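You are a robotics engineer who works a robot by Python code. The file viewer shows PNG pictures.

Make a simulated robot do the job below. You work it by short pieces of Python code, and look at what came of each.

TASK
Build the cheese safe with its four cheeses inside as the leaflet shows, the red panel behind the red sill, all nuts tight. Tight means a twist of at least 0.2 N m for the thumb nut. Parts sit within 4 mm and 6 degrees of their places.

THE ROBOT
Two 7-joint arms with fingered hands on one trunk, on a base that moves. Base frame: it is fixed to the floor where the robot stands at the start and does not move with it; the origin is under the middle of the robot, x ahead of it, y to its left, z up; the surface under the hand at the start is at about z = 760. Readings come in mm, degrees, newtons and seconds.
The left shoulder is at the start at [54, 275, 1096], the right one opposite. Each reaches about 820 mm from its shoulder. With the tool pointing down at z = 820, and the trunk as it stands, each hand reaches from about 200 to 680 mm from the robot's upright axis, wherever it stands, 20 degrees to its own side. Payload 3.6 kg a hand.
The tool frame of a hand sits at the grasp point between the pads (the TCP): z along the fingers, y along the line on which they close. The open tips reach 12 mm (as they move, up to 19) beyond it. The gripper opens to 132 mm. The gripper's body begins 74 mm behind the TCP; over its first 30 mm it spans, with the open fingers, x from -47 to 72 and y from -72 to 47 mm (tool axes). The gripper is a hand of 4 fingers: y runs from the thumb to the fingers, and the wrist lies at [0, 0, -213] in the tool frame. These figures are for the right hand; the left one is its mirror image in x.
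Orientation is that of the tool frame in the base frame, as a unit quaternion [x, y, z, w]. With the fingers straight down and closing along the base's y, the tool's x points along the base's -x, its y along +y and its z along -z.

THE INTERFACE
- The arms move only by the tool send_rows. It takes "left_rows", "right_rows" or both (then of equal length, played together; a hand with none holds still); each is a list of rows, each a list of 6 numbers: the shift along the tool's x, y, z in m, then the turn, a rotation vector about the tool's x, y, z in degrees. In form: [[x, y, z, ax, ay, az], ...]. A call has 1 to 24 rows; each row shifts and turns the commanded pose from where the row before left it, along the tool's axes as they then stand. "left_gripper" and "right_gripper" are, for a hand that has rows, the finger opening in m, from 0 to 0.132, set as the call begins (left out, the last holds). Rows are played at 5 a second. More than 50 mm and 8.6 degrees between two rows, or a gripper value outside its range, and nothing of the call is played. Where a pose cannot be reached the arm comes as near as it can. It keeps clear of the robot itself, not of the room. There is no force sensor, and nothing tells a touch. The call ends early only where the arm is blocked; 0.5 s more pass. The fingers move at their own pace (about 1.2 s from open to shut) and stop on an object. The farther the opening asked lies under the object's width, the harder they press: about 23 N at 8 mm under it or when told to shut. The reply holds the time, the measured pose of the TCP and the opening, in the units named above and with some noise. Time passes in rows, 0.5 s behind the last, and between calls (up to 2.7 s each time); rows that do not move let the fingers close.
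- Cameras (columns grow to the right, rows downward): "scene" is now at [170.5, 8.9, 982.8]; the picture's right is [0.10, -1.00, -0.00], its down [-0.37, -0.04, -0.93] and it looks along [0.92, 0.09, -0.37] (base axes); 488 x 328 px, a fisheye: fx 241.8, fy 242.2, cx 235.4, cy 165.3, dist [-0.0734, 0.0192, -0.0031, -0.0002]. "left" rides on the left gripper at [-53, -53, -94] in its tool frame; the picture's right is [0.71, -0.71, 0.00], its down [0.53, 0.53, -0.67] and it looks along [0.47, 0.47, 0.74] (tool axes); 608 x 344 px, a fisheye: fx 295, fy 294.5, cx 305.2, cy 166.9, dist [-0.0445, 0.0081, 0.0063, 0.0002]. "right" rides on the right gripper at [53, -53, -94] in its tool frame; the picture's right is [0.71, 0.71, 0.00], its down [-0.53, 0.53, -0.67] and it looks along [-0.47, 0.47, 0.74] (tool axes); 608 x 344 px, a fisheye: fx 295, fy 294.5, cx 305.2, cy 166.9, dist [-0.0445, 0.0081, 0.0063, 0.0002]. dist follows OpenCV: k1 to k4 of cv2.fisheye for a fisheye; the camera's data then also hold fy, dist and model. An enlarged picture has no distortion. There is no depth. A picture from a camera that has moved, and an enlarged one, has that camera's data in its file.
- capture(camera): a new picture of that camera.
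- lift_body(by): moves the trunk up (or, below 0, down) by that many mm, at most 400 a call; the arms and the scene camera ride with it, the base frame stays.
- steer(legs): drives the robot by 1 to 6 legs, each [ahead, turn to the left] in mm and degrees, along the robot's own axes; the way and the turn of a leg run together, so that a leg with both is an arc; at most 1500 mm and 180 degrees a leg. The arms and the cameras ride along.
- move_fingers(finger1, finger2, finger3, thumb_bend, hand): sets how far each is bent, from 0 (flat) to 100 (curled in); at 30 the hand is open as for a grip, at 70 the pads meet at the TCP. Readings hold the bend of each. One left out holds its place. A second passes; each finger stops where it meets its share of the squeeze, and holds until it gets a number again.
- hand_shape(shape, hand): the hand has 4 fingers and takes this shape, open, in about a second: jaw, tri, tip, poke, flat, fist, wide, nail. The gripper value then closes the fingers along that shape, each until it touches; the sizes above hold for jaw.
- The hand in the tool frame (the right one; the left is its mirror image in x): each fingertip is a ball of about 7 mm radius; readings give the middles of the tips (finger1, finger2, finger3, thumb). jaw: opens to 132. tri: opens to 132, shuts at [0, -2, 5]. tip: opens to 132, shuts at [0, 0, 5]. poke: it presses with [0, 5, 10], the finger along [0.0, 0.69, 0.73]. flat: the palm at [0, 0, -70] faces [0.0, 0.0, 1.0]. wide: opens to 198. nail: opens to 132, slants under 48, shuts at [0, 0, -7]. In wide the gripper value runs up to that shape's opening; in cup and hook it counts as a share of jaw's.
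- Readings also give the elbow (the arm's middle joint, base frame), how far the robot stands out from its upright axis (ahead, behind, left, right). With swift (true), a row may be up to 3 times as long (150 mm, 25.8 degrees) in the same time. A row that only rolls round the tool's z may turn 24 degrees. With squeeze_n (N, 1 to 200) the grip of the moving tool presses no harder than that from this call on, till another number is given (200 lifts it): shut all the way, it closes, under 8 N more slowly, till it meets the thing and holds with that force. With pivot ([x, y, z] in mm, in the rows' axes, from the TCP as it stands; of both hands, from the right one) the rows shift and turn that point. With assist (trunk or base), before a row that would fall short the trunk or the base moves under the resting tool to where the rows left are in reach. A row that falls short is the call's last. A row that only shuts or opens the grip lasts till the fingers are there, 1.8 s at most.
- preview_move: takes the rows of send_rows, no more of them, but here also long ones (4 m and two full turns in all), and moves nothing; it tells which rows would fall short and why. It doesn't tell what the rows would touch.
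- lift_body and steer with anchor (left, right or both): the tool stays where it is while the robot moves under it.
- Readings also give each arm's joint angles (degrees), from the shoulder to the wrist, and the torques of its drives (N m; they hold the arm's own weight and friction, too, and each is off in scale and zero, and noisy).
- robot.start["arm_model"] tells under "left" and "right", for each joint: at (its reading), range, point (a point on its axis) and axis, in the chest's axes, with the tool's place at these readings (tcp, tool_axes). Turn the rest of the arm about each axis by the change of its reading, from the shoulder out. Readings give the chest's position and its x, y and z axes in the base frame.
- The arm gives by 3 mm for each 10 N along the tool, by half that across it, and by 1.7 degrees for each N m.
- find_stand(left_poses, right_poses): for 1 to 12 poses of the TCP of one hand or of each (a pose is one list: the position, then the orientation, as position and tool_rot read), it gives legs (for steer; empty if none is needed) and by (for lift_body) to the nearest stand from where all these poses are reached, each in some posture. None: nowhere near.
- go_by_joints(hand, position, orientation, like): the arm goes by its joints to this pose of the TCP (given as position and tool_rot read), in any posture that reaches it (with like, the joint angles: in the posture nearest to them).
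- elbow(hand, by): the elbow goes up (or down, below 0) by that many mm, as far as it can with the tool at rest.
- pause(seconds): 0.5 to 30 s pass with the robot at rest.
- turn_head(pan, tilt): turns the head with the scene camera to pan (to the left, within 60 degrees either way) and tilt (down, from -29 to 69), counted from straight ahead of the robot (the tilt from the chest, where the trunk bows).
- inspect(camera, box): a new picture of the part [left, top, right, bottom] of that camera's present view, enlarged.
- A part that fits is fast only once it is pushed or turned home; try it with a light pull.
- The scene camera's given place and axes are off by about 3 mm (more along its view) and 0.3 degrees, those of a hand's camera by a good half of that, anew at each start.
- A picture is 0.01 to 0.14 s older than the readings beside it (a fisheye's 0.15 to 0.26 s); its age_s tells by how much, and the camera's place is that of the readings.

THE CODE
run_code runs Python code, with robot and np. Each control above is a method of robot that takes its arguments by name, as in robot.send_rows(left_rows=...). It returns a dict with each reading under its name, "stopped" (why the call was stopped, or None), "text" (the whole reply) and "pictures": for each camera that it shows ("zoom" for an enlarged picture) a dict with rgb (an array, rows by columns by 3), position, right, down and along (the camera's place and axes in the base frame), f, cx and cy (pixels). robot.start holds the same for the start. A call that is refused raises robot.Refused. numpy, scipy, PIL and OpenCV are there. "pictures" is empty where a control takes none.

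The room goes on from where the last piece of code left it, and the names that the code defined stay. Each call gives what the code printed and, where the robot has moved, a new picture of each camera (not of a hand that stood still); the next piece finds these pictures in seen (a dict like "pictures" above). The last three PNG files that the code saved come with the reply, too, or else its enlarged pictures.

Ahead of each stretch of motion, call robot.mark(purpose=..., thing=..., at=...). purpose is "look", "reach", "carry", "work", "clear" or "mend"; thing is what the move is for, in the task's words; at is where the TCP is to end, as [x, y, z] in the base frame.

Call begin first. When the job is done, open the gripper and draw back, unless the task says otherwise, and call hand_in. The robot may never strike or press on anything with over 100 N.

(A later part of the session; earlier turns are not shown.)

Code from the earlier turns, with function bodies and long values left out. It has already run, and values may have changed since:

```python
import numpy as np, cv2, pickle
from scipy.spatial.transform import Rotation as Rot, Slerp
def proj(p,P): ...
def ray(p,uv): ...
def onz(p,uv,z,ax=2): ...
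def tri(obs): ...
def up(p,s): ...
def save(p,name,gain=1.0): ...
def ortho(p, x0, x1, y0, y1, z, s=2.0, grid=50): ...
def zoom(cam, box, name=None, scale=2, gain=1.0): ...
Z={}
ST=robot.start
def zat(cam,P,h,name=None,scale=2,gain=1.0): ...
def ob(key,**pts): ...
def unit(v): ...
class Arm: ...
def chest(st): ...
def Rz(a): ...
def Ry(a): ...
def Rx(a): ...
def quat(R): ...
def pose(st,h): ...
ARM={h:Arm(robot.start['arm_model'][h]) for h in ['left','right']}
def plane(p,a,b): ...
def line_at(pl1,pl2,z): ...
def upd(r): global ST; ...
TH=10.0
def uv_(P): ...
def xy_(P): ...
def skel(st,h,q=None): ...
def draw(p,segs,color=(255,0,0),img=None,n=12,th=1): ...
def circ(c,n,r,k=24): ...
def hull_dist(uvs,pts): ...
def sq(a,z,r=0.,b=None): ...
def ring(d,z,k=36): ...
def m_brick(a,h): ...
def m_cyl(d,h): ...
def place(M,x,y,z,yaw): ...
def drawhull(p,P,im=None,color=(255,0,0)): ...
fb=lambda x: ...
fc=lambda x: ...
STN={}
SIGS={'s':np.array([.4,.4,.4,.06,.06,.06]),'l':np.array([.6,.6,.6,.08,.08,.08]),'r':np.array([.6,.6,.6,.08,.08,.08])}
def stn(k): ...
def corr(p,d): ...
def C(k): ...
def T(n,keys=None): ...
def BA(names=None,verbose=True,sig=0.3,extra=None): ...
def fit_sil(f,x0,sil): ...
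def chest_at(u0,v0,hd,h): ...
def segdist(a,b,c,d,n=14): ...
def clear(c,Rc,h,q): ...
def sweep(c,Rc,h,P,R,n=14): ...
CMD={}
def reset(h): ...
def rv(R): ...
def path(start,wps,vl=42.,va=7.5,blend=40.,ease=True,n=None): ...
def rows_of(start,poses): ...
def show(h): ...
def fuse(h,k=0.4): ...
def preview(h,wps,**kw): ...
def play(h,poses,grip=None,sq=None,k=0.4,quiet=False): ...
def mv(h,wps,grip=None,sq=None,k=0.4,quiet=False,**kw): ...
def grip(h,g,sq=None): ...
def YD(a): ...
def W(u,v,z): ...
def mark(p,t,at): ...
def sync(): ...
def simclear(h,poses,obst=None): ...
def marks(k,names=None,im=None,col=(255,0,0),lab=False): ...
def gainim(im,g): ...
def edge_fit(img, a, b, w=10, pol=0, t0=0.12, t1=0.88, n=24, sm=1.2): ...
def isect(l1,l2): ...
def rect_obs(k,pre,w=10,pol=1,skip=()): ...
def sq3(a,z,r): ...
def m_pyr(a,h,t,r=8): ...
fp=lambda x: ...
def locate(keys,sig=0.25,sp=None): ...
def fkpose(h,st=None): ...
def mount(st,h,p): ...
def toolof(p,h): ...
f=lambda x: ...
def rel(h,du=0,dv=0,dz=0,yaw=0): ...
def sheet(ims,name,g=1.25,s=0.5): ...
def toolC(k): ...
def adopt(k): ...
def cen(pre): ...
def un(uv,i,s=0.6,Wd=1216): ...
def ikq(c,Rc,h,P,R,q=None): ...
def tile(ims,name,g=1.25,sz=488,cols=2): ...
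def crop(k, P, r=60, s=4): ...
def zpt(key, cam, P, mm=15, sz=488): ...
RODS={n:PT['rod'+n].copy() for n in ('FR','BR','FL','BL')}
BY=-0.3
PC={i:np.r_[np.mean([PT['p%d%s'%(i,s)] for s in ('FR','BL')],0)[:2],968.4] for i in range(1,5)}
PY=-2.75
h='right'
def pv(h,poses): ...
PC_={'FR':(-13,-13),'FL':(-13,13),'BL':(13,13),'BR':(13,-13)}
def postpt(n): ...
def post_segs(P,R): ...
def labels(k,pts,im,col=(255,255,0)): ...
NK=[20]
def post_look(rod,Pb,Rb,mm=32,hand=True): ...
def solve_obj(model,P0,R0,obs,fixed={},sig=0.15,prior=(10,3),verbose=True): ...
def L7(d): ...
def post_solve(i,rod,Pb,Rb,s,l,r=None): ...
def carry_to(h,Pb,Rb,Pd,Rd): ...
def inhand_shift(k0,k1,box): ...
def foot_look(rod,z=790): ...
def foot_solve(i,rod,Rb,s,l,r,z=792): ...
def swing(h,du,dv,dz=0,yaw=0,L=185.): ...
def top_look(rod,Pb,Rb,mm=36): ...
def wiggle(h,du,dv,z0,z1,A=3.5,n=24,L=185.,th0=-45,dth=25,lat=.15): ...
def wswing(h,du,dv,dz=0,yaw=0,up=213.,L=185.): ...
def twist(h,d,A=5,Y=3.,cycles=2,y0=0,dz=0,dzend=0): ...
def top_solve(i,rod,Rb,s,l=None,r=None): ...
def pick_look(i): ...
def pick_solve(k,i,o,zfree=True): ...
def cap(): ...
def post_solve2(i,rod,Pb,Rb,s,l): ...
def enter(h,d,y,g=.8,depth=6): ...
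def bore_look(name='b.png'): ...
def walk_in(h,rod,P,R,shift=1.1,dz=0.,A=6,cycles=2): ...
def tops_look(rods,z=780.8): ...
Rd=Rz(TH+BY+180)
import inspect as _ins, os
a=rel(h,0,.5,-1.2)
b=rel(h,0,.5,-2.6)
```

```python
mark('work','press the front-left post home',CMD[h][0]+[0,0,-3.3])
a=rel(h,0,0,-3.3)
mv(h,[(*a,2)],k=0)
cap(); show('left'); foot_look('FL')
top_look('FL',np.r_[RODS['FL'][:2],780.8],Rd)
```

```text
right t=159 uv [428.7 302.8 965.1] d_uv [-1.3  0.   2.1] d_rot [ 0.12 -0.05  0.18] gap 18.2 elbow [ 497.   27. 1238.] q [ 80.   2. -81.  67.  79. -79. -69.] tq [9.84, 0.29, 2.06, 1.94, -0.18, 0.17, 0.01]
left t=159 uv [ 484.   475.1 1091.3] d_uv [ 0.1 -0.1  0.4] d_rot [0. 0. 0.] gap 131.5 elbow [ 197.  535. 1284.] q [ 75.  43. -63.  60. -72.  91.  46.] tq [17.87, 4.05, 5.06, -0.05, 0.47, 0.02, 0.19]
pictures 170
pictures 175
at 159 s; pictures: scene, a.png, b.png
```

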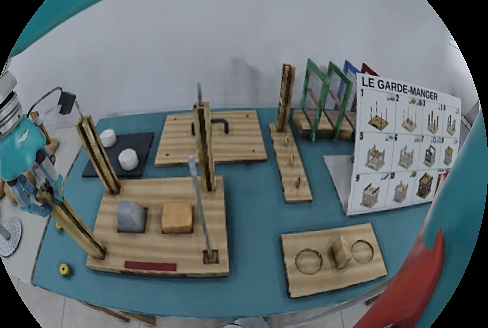

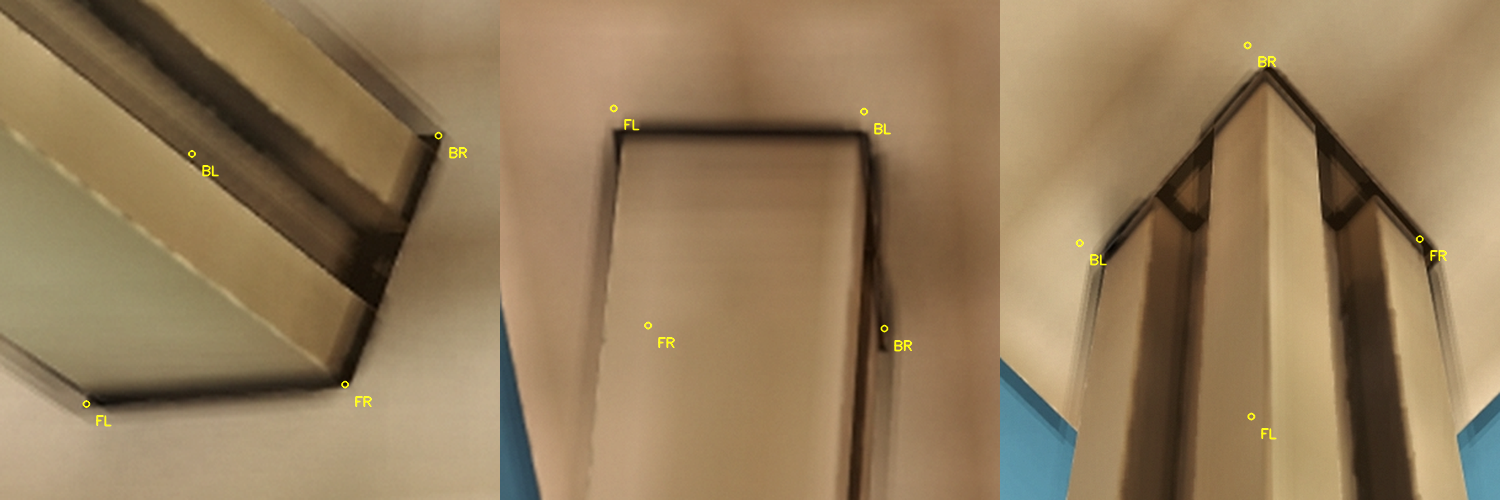

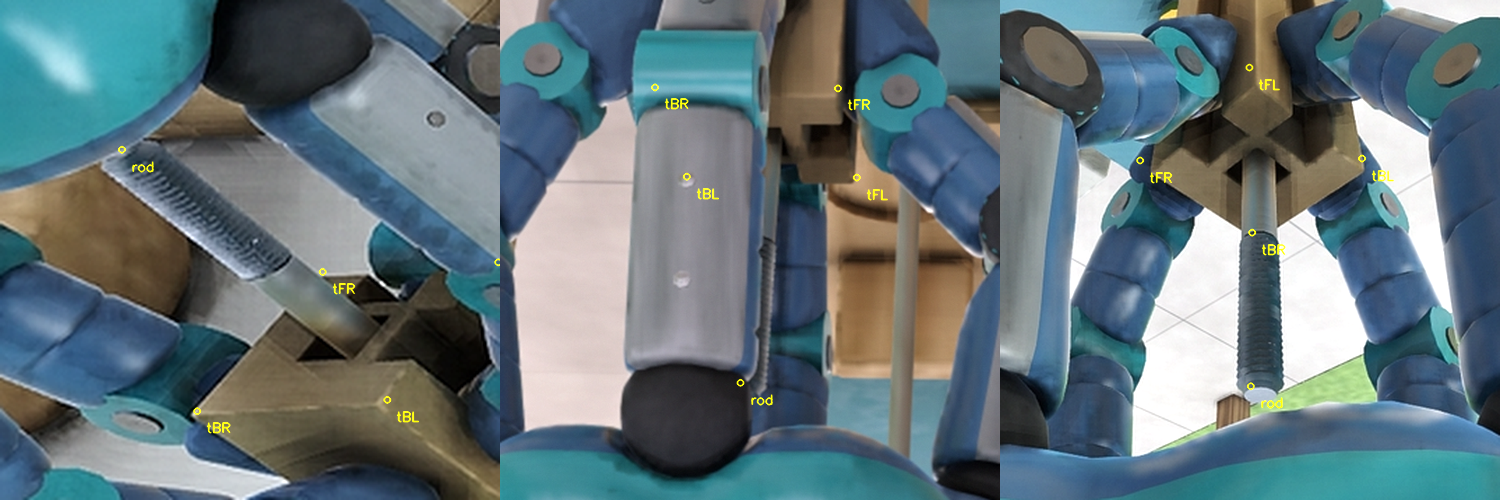

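```python
print({k:uv_(v) for k,v in PC.items()} if isinstance(PC,dict) else [uv_(v) for v in PC], PY)
P0,R0=CMD[h]
R4=YD(PY+90)
wps=[(P0+[0,0,115],R0,40),(PC[4]+xy_([-60,70,110]),R4),(PC[4]+[0,0,40],R4,30)]
print(preview(h,wps))
simclear(h,path(CMD[h],wps))
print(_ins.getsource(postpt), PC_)
```

```text
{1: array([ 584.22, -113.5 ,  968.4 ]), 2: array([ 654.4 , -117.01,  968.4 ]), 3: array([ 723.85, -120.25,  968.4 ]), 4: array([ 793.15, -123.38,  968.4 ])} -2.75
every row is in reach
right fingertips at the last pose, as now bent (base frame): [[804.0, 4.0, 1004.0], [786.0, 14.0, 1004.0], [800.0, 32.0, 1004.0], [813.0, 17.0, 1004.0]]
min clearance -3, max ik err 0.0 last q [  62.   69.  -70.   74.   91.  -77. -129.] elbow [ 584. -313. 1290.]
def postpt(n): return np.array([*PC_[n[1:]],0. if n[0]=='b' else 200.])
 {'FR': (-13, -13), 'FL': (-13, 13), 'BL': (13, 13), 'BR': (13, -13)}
at 159 s; pictures: scene
```

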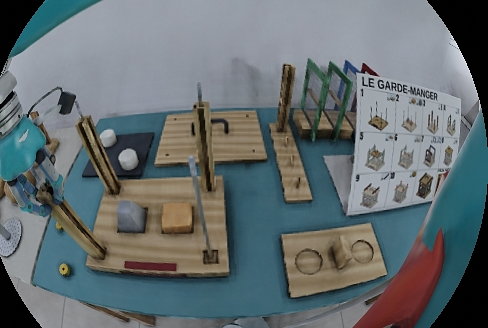

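```python
c,Rc=chest(ST); q=np.array(ST[h+'_joint angles'])
for P,R in path(CMD[h],wps):
    q,e=ARM[h].ik(Rc.T@(P+[0,0,4]-c),Rc.T@R,q,40,0); cl,el=clear(c,Rc,h,q); print(uv_(P).round(),round(cl),uv_(el).round(),q.round())
```

```text
[430. 303. 985.] -3 [ 502.   25. 1251.] [ 82.   3. -80.  68.  81. -81. -69.]
[ 430.  303. 1025.] 37 [ 509.   24. 1272.] [ 85.   5. -77.  70.  83. -84. -68.]
[ 433.  299. 1060.] 72 [ 516.   21. 1292.] [ 88.   7. -74.  73.  86. -87. -67.]
[ 449.  281. 1077.] 92 [ 533.    3. 1300.] [ 88.  12. -73.  78.  87. -89. -66.]
[ 475.  250. 1078.] 105 [ 556.  -29. 1301.] [ 86.  19. -73.  85.  87. -89. -67.]
[ 502.  218. 1078.] 128 [ 575.  -63. 1301.] [ 84.  26. -73.  90.  87. -89. -68.]
[ 529.  187. 1078.] 138 [ 589.  -97. 1301.] [ 82.  32. -73.  94.  87. -89. -71.]
[ 556.  155. 1078.] 114 [ 599. -132. 1303.] [ 80.  39. -72.  97.  88. -89. -74.]
[ 583.  123. 1078.] 98 [ 604. -166. 1305.] [ 79.  45. -72.  99.  88. -88. -78.]
[ 610.   91. 1078.] 93 [ 606. -198. 1307.] [ 77.  50. -71. 100.  88. -88. -83.]
[ 637.   60. 1078.] 100 [ 605. -228. 1310.] [ 75.  56. -70. 100.  89. -87. -88.]
[ 664.   28. 1078.] 118 [ 601. -254. 1313.] [ 73.  60. -70.  99.  90. -86. -94.]
[ 691.   -4. 1078.] 143 [ 596. -277. 1317.] [  72.   65.  -69.   96.   90.  -86. -101.]
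[ 716.  -33. 1078.] 171 [ 592. -294. 1319.] [  71.   68.  -69.   93.   91.  -85. -107.]
[ 737.  -58. 1069.] 192 [ 588. -304. 1317.] [  69.   69.  -69.   90.   91.  -84. -113.]
[ 755.  -79. 1053.] 209 [ 586. -310. 1310.] [  67.   70.  -70.   86.   91.  -82. -118.]
[ 771.  -97. 1035.] 224 [ 585. -313. 1302.] [  65.   70.  -70.   81.   91.  -80. -122.]
[ 786. -115. 1017.] 241 [ 584. -313. 1294.] [  63.   69.  -70.   77.   91.  -78. -127.]
[ 793. -123. 1008.] 249 [ 584. -313. 1290.] [  62.   69.  -70.   74.   91.  -77. -129.]
at 159 s; pictures: none, as the robot has not moved
```

```python
mark('clear','front-left post',P0+[0,0,115])
mv(h,[(P0+[0,0,2],R0)],grip=48,k=0,n=2)
print(ST[h+'_finger_gap'])
mark('reach','fourth post',PC[4]+[0,0,-12])
wps=[(P0+[0,0,115],R0,35),(PC[4]+xy_([-60,70,110]),R4),(PC[4]+[0,0,30],R4,30)]
mv(h,wps,grip=46)
cap(); k4=pick_look(4); tops_look(['FL','BL','BR'])
```

```text
right t=160 uv [429.4 302.6 965.2] d_uv [-0.6 -0.1  0.2] d_rot [0.05 0.03 0.1 ] gap 35.3 elbow [ 502.   26. 1240.] q [ 80.   2. -81.  66.  79. -79. -69.] tq [11.38, 0.62, 2.79, 1.59, -0.16, -0.15, -0.04]
35.3
right t=165 uv [ 793.1 -126.6  997.2] d_uv [-0.1 -3.3 -1.2] d_rot [ 0.14 -0.18  0.29] gap 45.1 elbow [ 585. -317. 1288.] q [  62.   69.  -72.   74.   91.  -75. -130.] tq [10.66, 4.97, 3.02, 0.65, -0.3, 0.05, 0.03]
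pictures 181
at 165 s; pictures: scene, right, a.png, b.png
```

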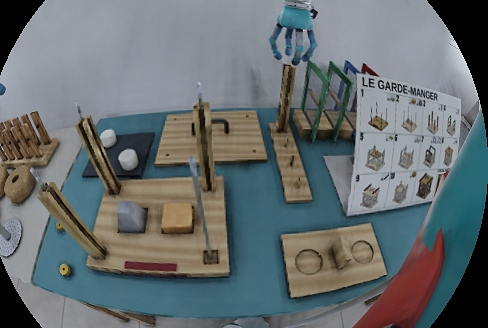

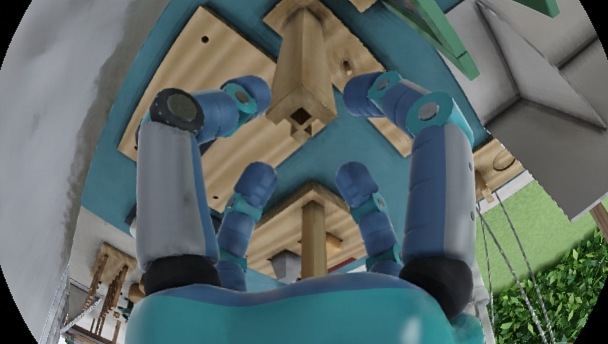

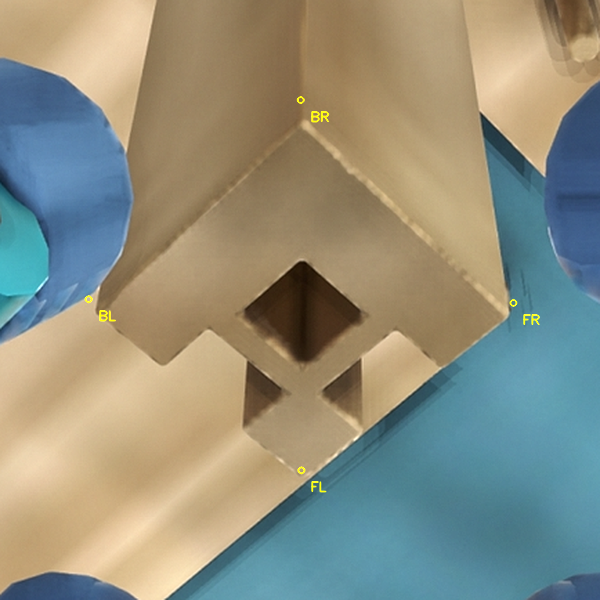

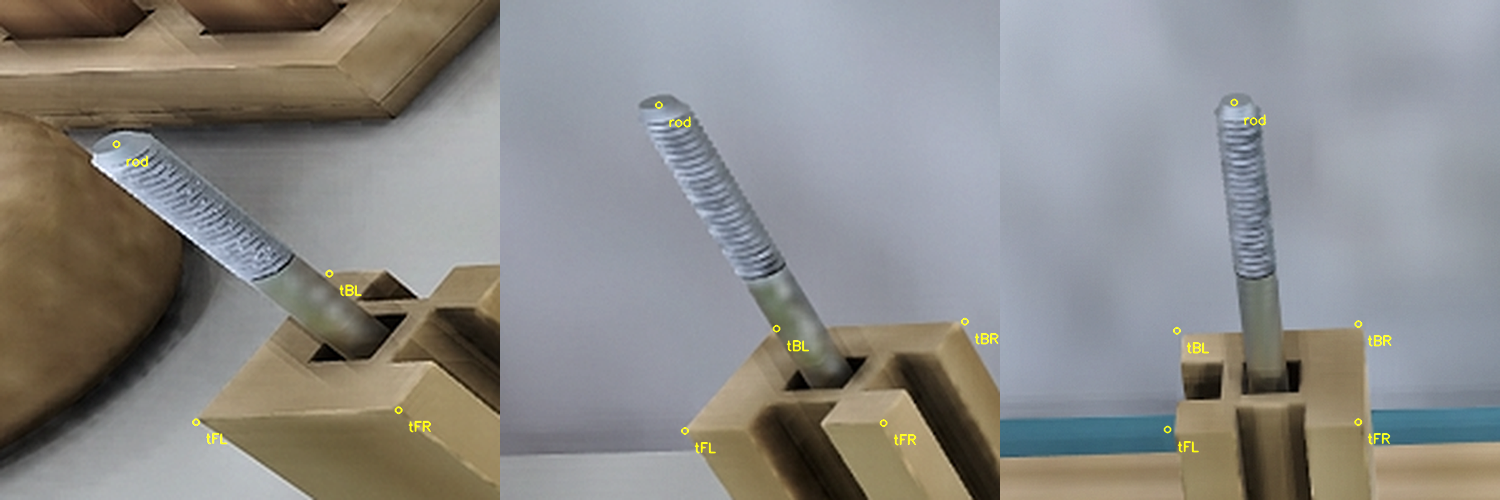

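```python
Pt,yw=pick_solve(k4,4,dict(BR=(305,119),BL=(94,311),FR=(511,314),FL=(303,479)),False)
Pt2,yw2=pick_solve(k4,4,dict(BR=(305,119),BL=(94,311),FR=(511,314),FL=(303,479)),True)
Ptool,Rt=toolC(k4); print(uv_(Ptool),uv_(CMD[h][0]),uv_(Pt),uv_(Pt2), uv_(rv(Rt@CMD[h][1].T)))
```

```text
offset [-1.56  1.4  -1.27] yaw -0.15 res [-1.2 -1.8  0.2  0.2  1.2  1.8 -0.1  0.3 -2.5]
offset [-1.77  1.64 -1.79] yaw -0.15 res [-1.2 -1.1  1.1  0.1  0.3  1.6 -0.1 -0.5 -0.1]
[ 790.52 -126.03  998.12] [ 793.11 -124.68  997.92] [ 791.59 -121.97  967.13] [ 791.38 -121.74  966.61] [ 0.1  -0.08  0.36]
at 165 s; pictures: none, as the robot has not moved
```

```python
adopt(k4)
Pt=(Pt+Pt2)/2
R4=YD(yw+90)
mv(h,[(Pt+xy_([0,-.7,10]),R4,14),(Pt+xy_([0,-.7,-12]),R4,12)],k=0)
cap(); k4b=pick_look(4)
```

```text
adopt [-2.6  -1.35  0.2 ] [ 0.1  -0.08  0.36]
right t=166 uv [ 793.2 -122.4  955.2] d_uv [1.7 0.2 0.3] d_rot [ 0.07 -0.09 -0.45] gap 45.1 elbow [ 587. -301. 1263.] q [  59.   65.  -73.   70.   89.  -71. -130.] tq [10.72, 5.34, 2.96, 0.76, -0.24, 0.01, -0.01]
at 166 s; pictures: scene, right, a.png
```

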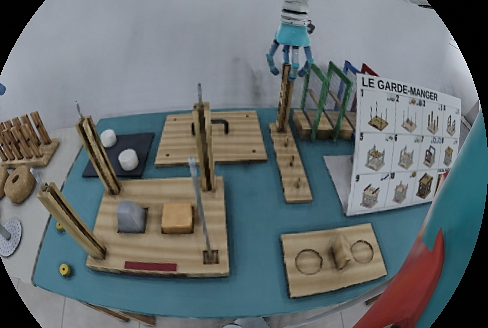

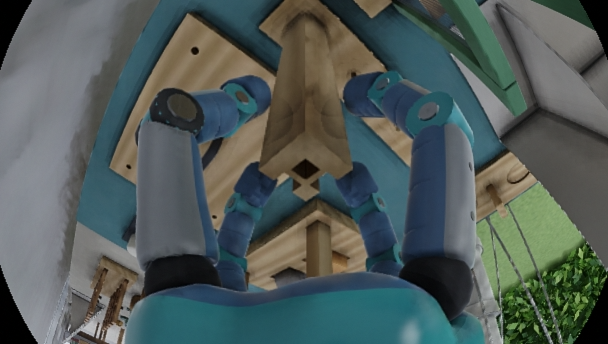

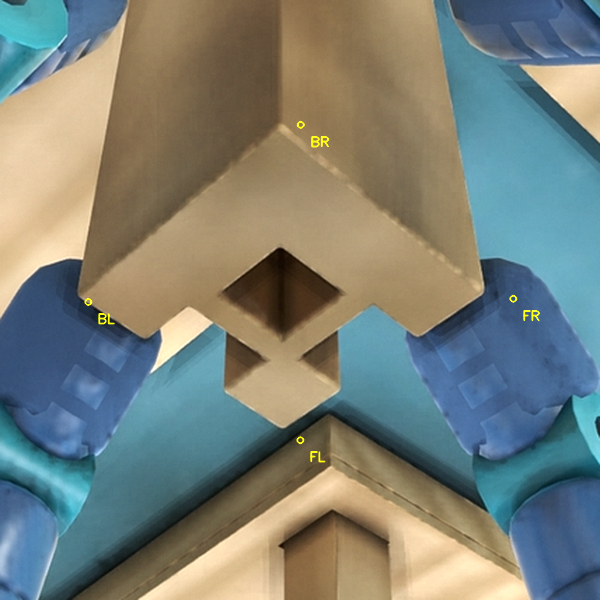

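```python
Pt,yw=pick_solve(k4b,4,dict(BR=(281,123),BL=(77,298),FR=(485,295),FL=(283,429)),True)
Ptool,Rt=toolC(k4b); print('top-tool',uv_(Pt-Ptool),'yaw',yw,uv_(rv(Rt@YD(yw+90).T)))
```

```text
offset [-0.43  2.89 -3.34] yaw -0.2 res [-0.8  2.5 -0.1 -2.4  1.4 -1.5 -0.5  1.3 -0.2]
top-tool [ 0.79  1.01 10.88] yaw -2.9454679379621043 [ 0.17  0.02 -0.42]
at 166 s; pictures: none, as the robot has not moved
```

```python
grip(h,0,20)
cap(); k4c=pick_look(4)
```

```text
right t=169 uv [ 793.2 -122.3  955.2] d_uv [1.7 0.3 0.3] d_rot [-0.02 -0.16 -0.45] gap 19.5 elbow [ 587. -301. 1263.] q [  59.   64.  -73.   70.   89.  -71. -130.] tq [11.52, 4.95, 3.16, 0.71, -0.09, 0.01, -0.02]
  tips [[16.9, -0.7, 4.2], [0.8, 11.0, 3.0], [-11.5, 1.2, 2.6], [-0.5, -16.3, 5.2]] bend [65.0, 68.0, 68.0, 63.0]
at 169 s; pictures: scene, right, a.png
```

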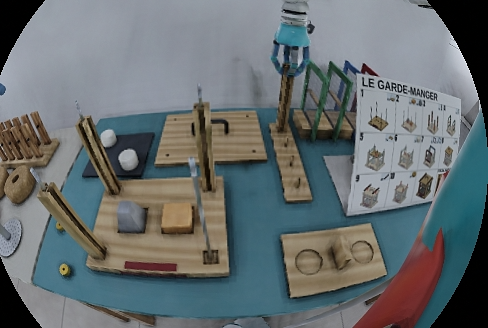

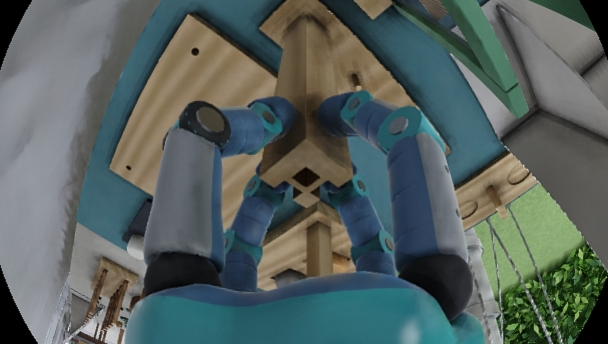

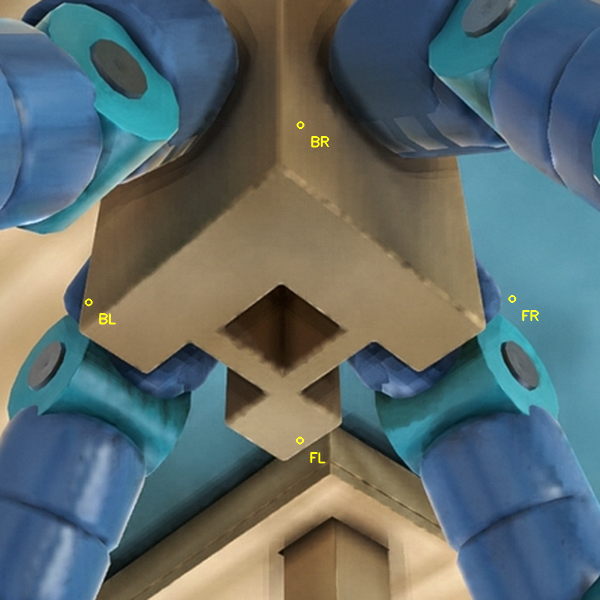

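```python
Pt2,yw2=pick_solve(k4c,4,dict(BR=(279,164),BL=(80,332),FR=(486,328),FL=(285,462)),True)
Ptool,Rt=toolC(k4c); print('top-tool',uv_(Pt2-Ptool))
# post frame in the picture's frame
foot=Pt-[0,0,200]+[0,0,Pt2[2]-Pt[2]]
ax=unit(Pt2-foot); Rb0=Rot.from_rotvec(np.cross([0,0,1],ax)).as_matrix()@Rz(TH+yw2)
print('lean',uv_(ax*200))
# express relative to CMD
D=CMD[h][1]@Rt.T
Pb=CMD[h][0]+D@(foot-Ptool); Rb=D@Rb0
Rd=Rz(TH+BY-90); Pd=RODS['FR']+[0,0,14]
Pe,Re=carry_to(h,Pb,Rb,Pd,Rd); print(uv_(Pe),uv_(rv(Re@YD(0).T)))
P0,R0=CMD[h]
wps=[(P0+[0,0,20],R0,12),(P0+[0,0,75],R0,25),(W(680,-90,1235),Rz(-30)@R0),(Pe+xy_([30,-20,22]),Re),(Pe,Re,15)]
print(preview(h,wps)); simclear(h,path(CMD[h],wps))
```

```text
offset [-2.16  4.67 -1.44] yaw 0.31 res [ 0.4  1.2 -0.8 -0.1  0.4 -0.9 -0.1 -0.3 -0.1]
top-tool [-0.94  2.61 12.75]
lean [ -1.74   1.78 199.98]
[ 427.32   78.56 1222.09] [ 0.47 -0.55 -1.24]
every row is in reach
right fingertips at the last pose, as now bent (base frame): [[394.0, 154.0, 1217.0], [409.0, 167.0, 1219.0], [422.0, 158.0, 1219.0], [413.0, 141.0, 1217.0]]
min clearance 234, max ik err 0.0 last q [103.  51. -69. 126. 113. -88.  39.] elbow [ 582. -166. 1436.]
at 169 s; pictures: scene
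```

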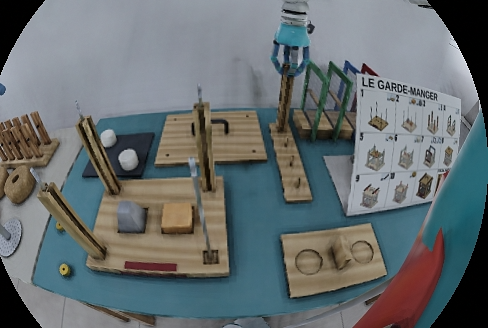

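```python
mark('carry','fourth post to the front-right rod',W(429.8,79.5,966))
mv(h,wps,k=0)
cap(); Pb,Rb=Pd,Rd
i=post_look('FR',Pb,Rb,32,True)
```

```text
right t=174 uv [ 431.3   83.4 1222.6] d_uv [4.  4.8 0.5] d_rot [-0.03  0.28 -0.38] gap 21.1 elbow [ 580. -163. 1435.] q [103.  50. -70. 125. 112. -88.  39.] tq [9.4, 1.88, 3.08, -1.84, -0.18, -0.06, -0.05]
pictures 189
at 174 s; pictures: scene, right, a.png, b.png
```

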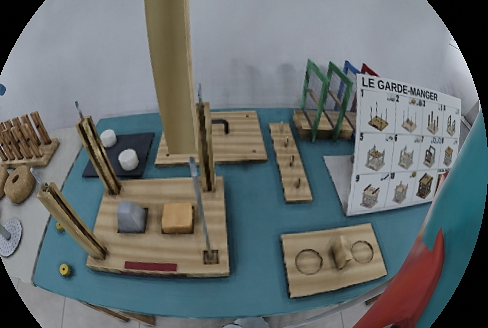

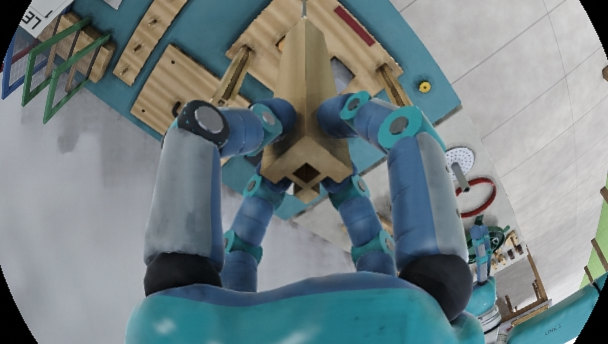

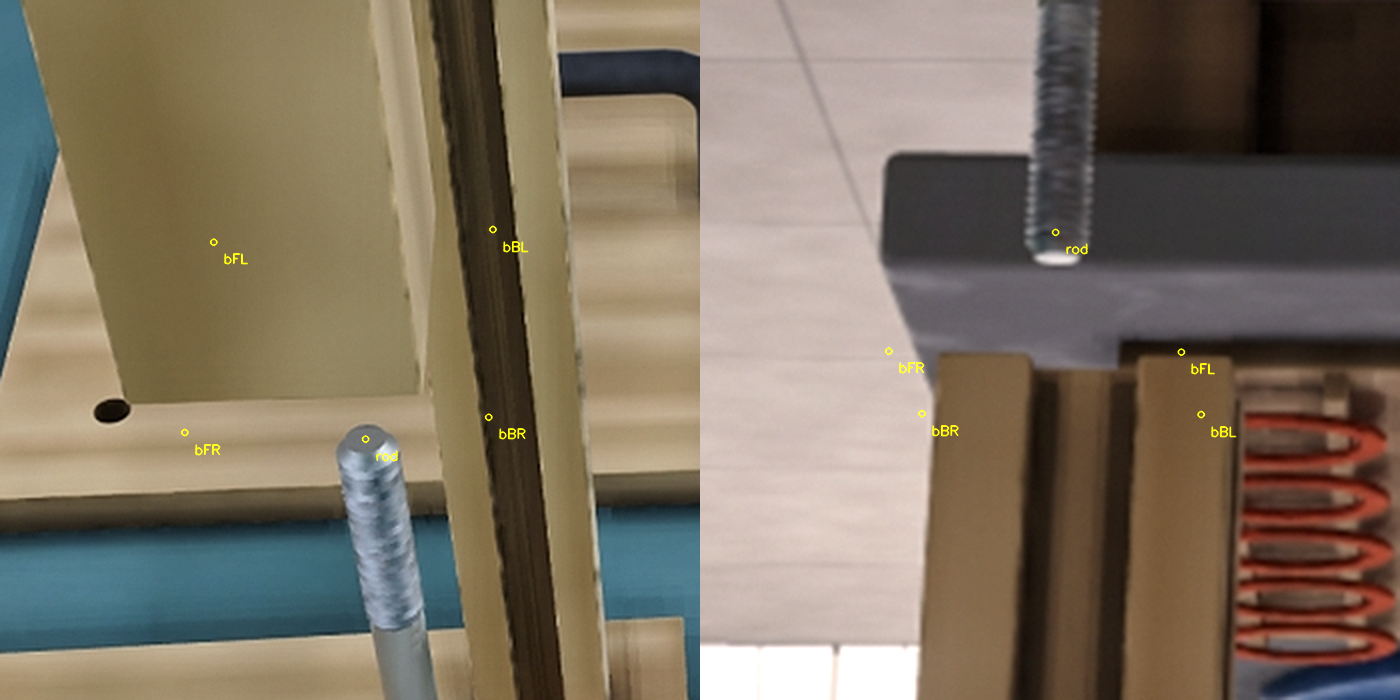

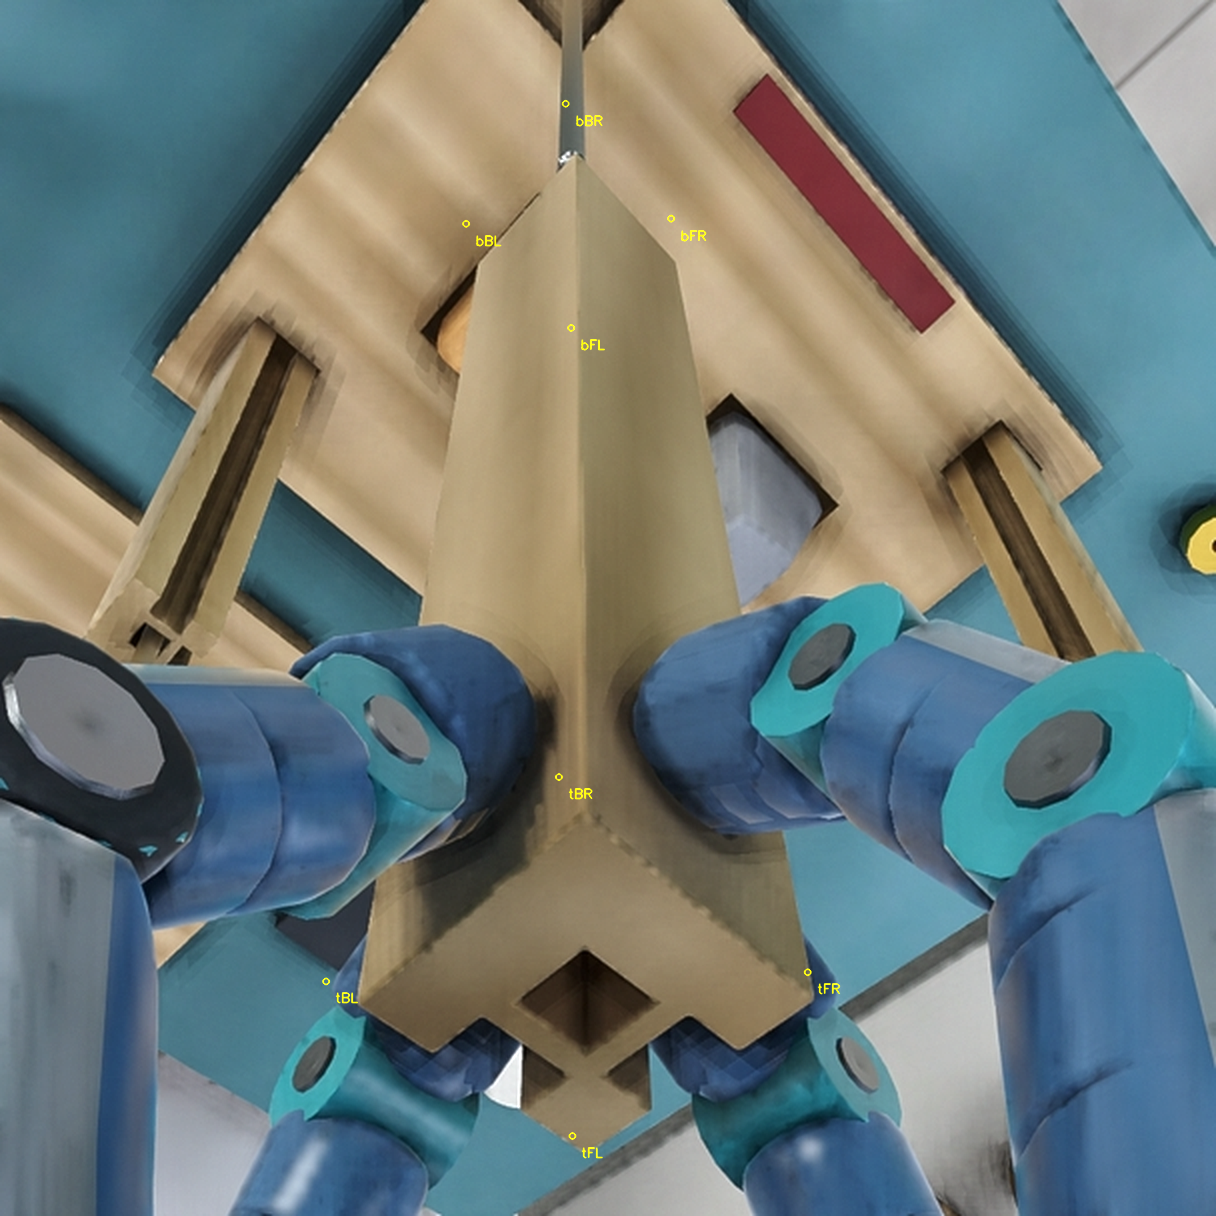

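```python
SIGS['l']=np.array([.7,.7,.7,.18,.18,.18])
P,R=post_solve(189,'FR',Pb,Rb,dict(bFR=(129,404),bBR=(421,394),rod=(366,438)),dict(bFR=(940,354),bFL=(1233,357),rod=(1056,258)),
 dict(bBR=(576,153),bBL=(478,263),bFR=(676,262),tBR=(585,812),tBL=(357,1003),tFR=(815,998),tFL=(587,1153)))
print(STN[stn('l189')],STN[stn('s189')],STN[stn('r189')])
print(uv_(toolC('r189')[0]),uv_(CMD[h][0]))
```

```text
sd [0.17 0.21 0.16 0.13 0.12 0.23] off>0.35mm: []
bottom-rod [ 4.82  5.63 13.09] top-bottom [-2.04 -1.79] yaw -0.85
[ 0.01 -0.46 -0.1   0.21  0.    0.08] [ 0.03  0.03 -0.35 -0.   -0.01  0.  ] [-0.63  0.86 -1.75  0.   -0.03 -0.01]
[ 430.07   82.25 1223.79] [ 427.32   78.56 1222.09]
at 174 s; pictures: none, as the robot has not moved
```

```python
Pd=RODS['FR']+[0,0,7]
Ptool,Rt=toolC('r189'); D=Rd@R.T
newP=Pd+D@(Ptool-P); dP=newP-Ptool; print(uv_(dP))
mv(h,[(CMD[h][0]+dP*[.9,.9,1],D@CMD[h][1],4)],k=0)
cap(); Pb=Pd
i=post_look('FR',Pb,Rd,26,False)
```

```text
[-2.87 -3.97 -6.04]
right t=174 uv [ 427.9   80.2 1215.3] d_uv [ 3.2  5.2 -0.8] d_rot [-0.07 -0.02 -0.43] gap 21.7 elbow [ 586. -166. 1434.] q [102.  50. -70. 126. 112. -88.  39.] tq [9.86, 1.32, 2.91, -1.8, -0.16, -0.08, -0.01]
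pictures 190
at 174 s; pictures: scene, right, a.png
```

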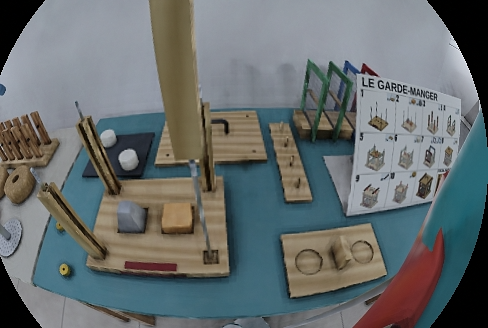

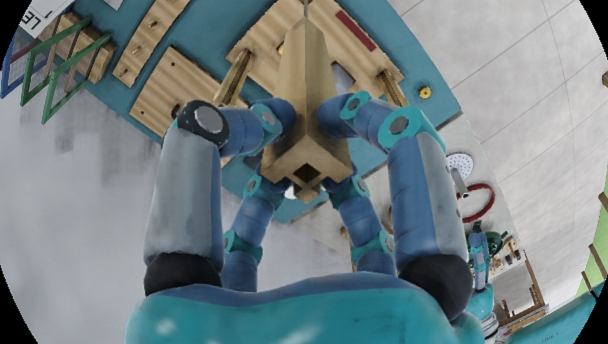

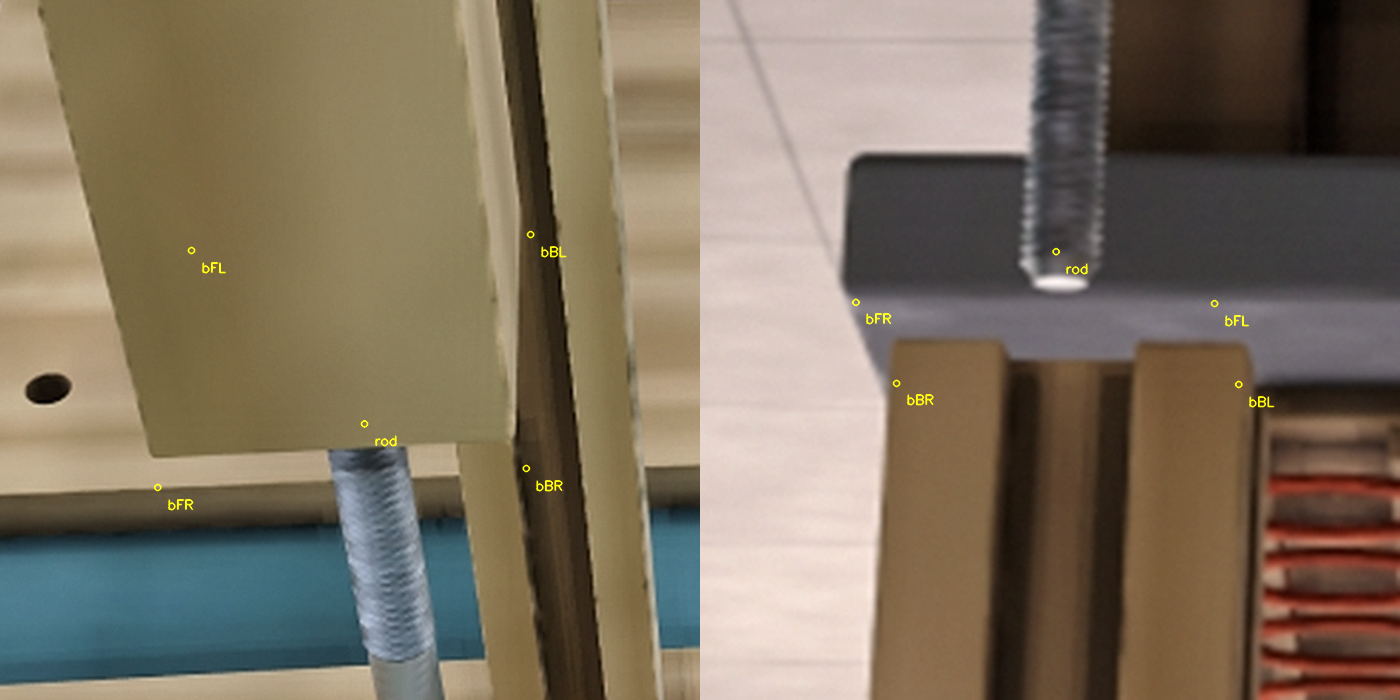

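```python
d,y=post_solve2(190,'FR',Pb,Rd,dict(bFR=(151,456),bBR=(513,441),rod=(365,423)),dict(bFR=(893,340),bFL=(1248,343),rod=(1060,284)))
```

```text
sd [0.18 0.24 0.16 0.2  0.19 0.61] off>0.35mm: []
bottom-rod [2.28 0.63 7.62] yaw -0.67
at 174 s; pictures: none, as the robot has not moved
```

```python
enter(h,d,y,g=1.0,depth=5)
cap()
i=post_look('FR',RODS['FR']+[0,0,-5],Rd,26,False)
```

```text
right t=176 uv [ 426.4   80.3 1204.6] d_uv [4.  5.9 1.2] d_rot [-0.07 -0.02 -0.52] gap 21.2 elbow [ 588. -160. 1425.] q [101.  49. -71. 127. 110. -87.  40.] tq [9.61, 2.0, 3.03, -1.76, -0.17, -0.08, -0.01]
in-hand shift top (-1, 0, 0.97) foot (2, -1, 0.86)
pictures 193
at 176 s; pictures: scene, right, a.png
```

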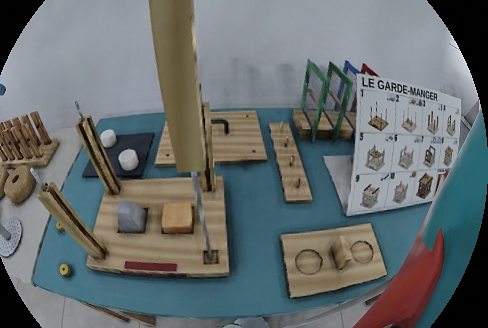

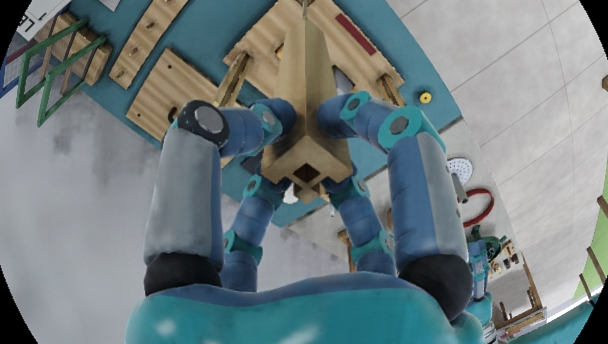

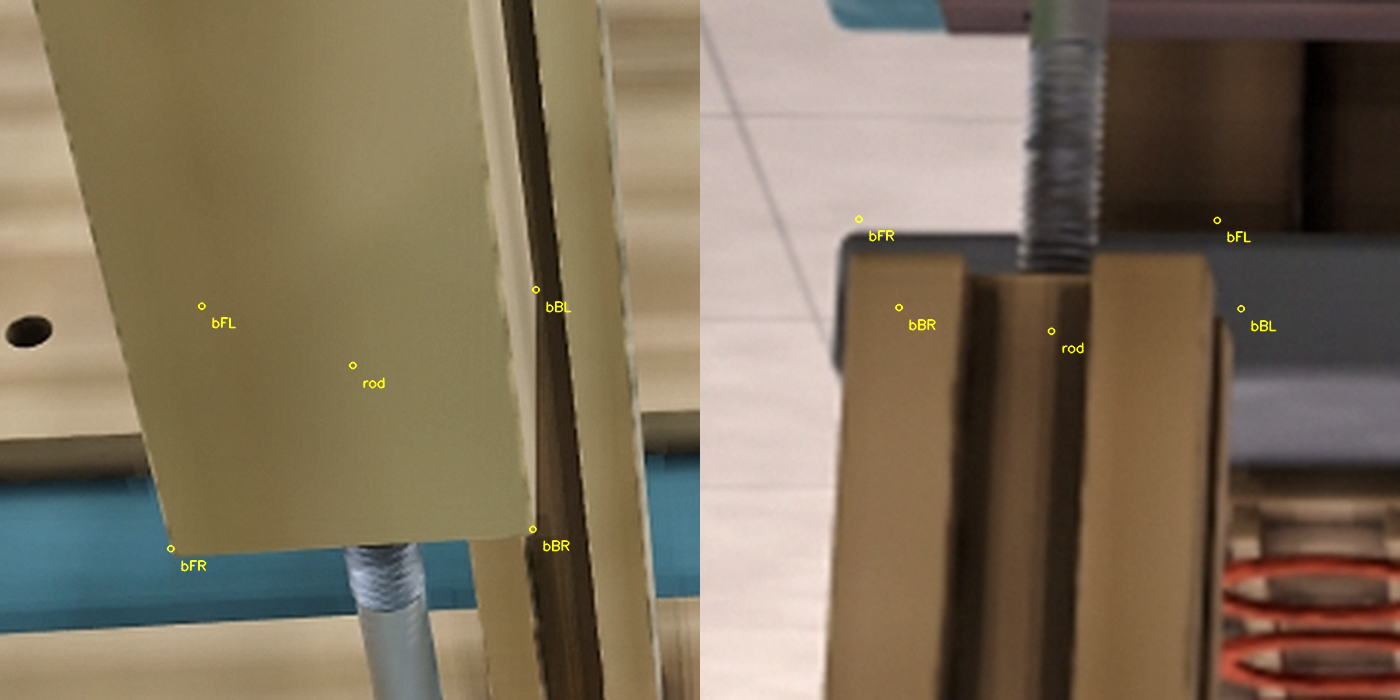

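```python
a=rel(h,0.6,0,-150)
mv(h,[(*a,18)],k=0)
cap()
Pb_=RODS['FR']+[0,0,-155]
NK[0]+=5; i=NK[0]; ims=[]
for c,cam in (('s','scene'),('l','left')):
    k=zpt(f'{c}{i}',cam,Pb_+[0,0,185],40,700)
    ims.append(labels(k,{**{'t'+n:Pb_+Rd@postpt('t'+n) for n in PC_},'rod':RODS['FR']},Z[k]['rgb'].copy()))
tile(ims,'a.png',1.3,700); print(i)
```

```text
right t=178 uv [ 426.8   77.8 1054.5] d_uv [3.7 3.4 1.1] d_rot [-0.07 -0.02 -0.52] gap 21.2 elbow [ 604. -139. 1334.] q [ 87.  43. -86. 129.  85. -77.  45.] tq [10.37, 2.21, 3.05, 1.56, -0.14, -0.13, 0.01]
198
at 178 s; pictures: scene, right, a.png
```

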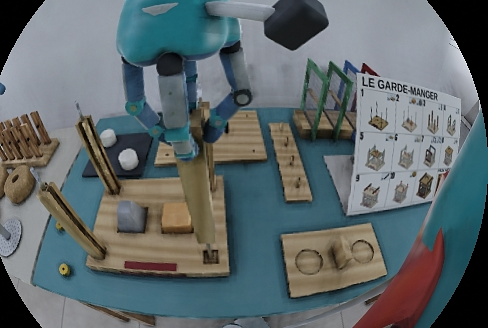

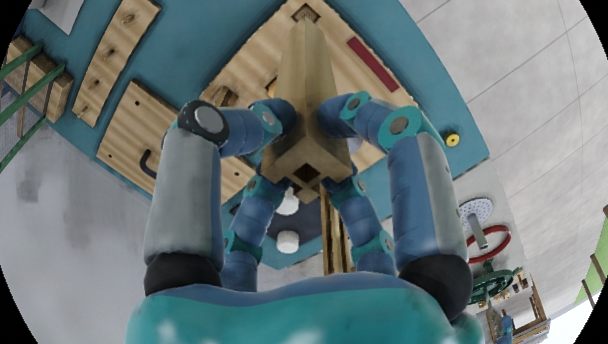

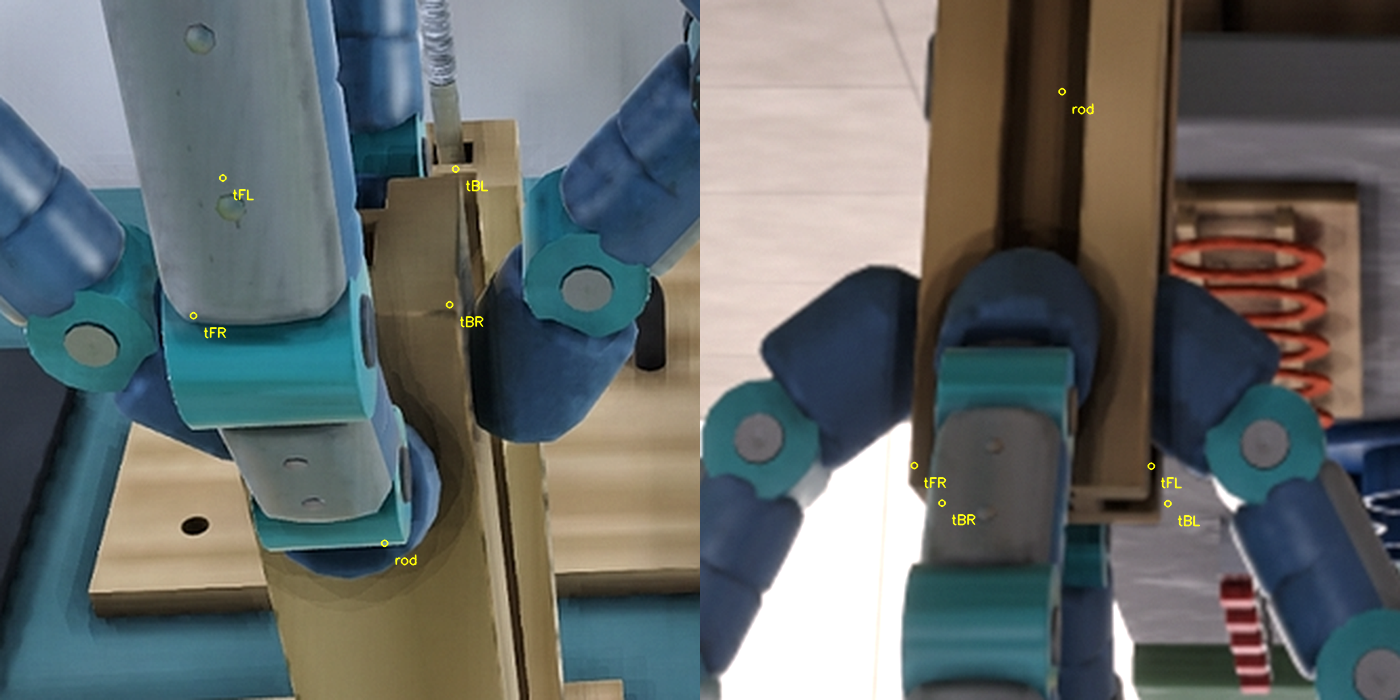

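```python
a=rel(h,0.7,1.0,-30); b=rel(h,0.7,1.2,-75)
mv(h,[(*a,14),(*b,14)],k=0)
cap(); foot_look('FR')
```

```text
right t=180 uv [427.5  79.4 978.7] d_uv [3.7 3.8 0.3] d_rot [-0.07 -0.02 -0.52] gap 21.1 elbow [ 598. -133. 1288.] q [ 79.  38. -94. 124.  73. -73.  45.] tq [9.75, 1.19, 2.72, 2.25, -0.23, 0.08, -0.01]
pictures 203
at 180 s; pictures: scene, right, a.png
```

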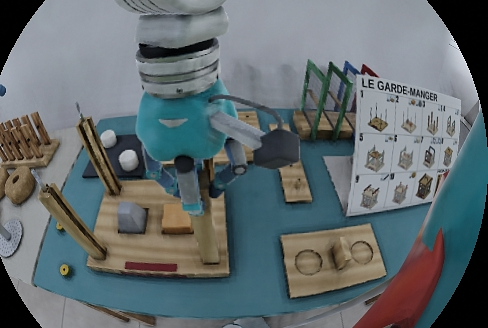

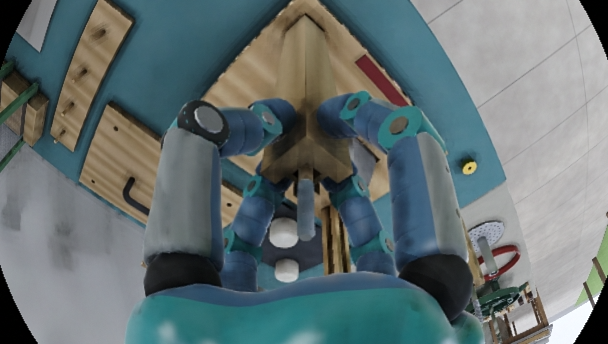

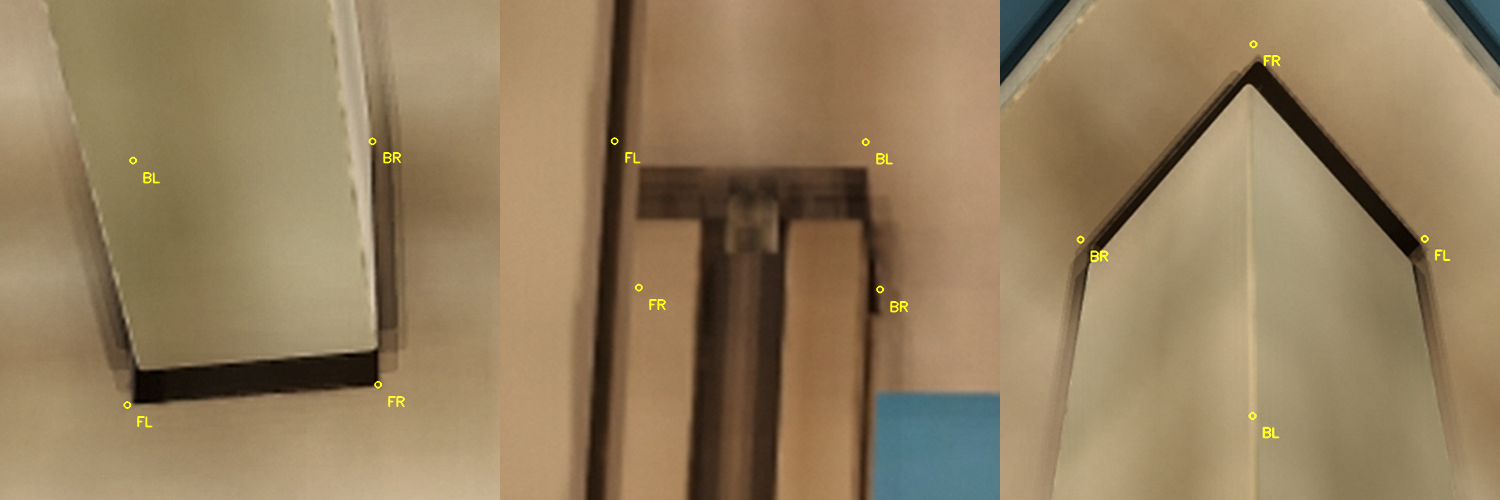

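```python
P,R=foot_solve(203,'FR',Rd,dict(bFR=(140,370),bBR=(376,350),sFL=(133,404),sFR=(379,385)),
 dict(bFL=(864,221),sBL=(867,168),sBR=(880,315)),
 dict(bBR=(1249,83),bBL=(1090,262),bFR=(1412,262),sFR=(1258,60),sBR=(1085,254),sFL=(1428,252)),z=791)
```

```text
sd [0.11 0.11 0.23 0.3  0.3  0.28] off>0.35mm: [('r203', 'bBL', np.float64(0.67)), ('r203', 'bFR', np.float64(0.39)), ('r203', 'sBR', np.float64(0.57))]
foot-socket [ 0.52 -0.7   5.98] yaw 0.29
at 180 s; pictures: none, as the robot has not moved
```

```python
a=rel(h,-.55,.7,-3,-.3); b=rel(h,-.55,.7,-8.0,-.3)
mv(h,[(*a,3),(*b,2.6)],k=0)
cap(); foot_look('FR')
```

```text
right t=182 uv [427.   80.2 972.9] d_uv [3.8 3.9 2.5] d_rot [-0.07 -0.02 -0.22] gap 21.8 elbow [ 596. -133. 1285.] q [ 78.  38. -94. 124.  72. -73.  45.] tq [9.01, 1.1, 2.11, 1.62, -0.43, 0.55, 0.0]
pictures 208
at 182 s; pictures: scene, right, a.png
```

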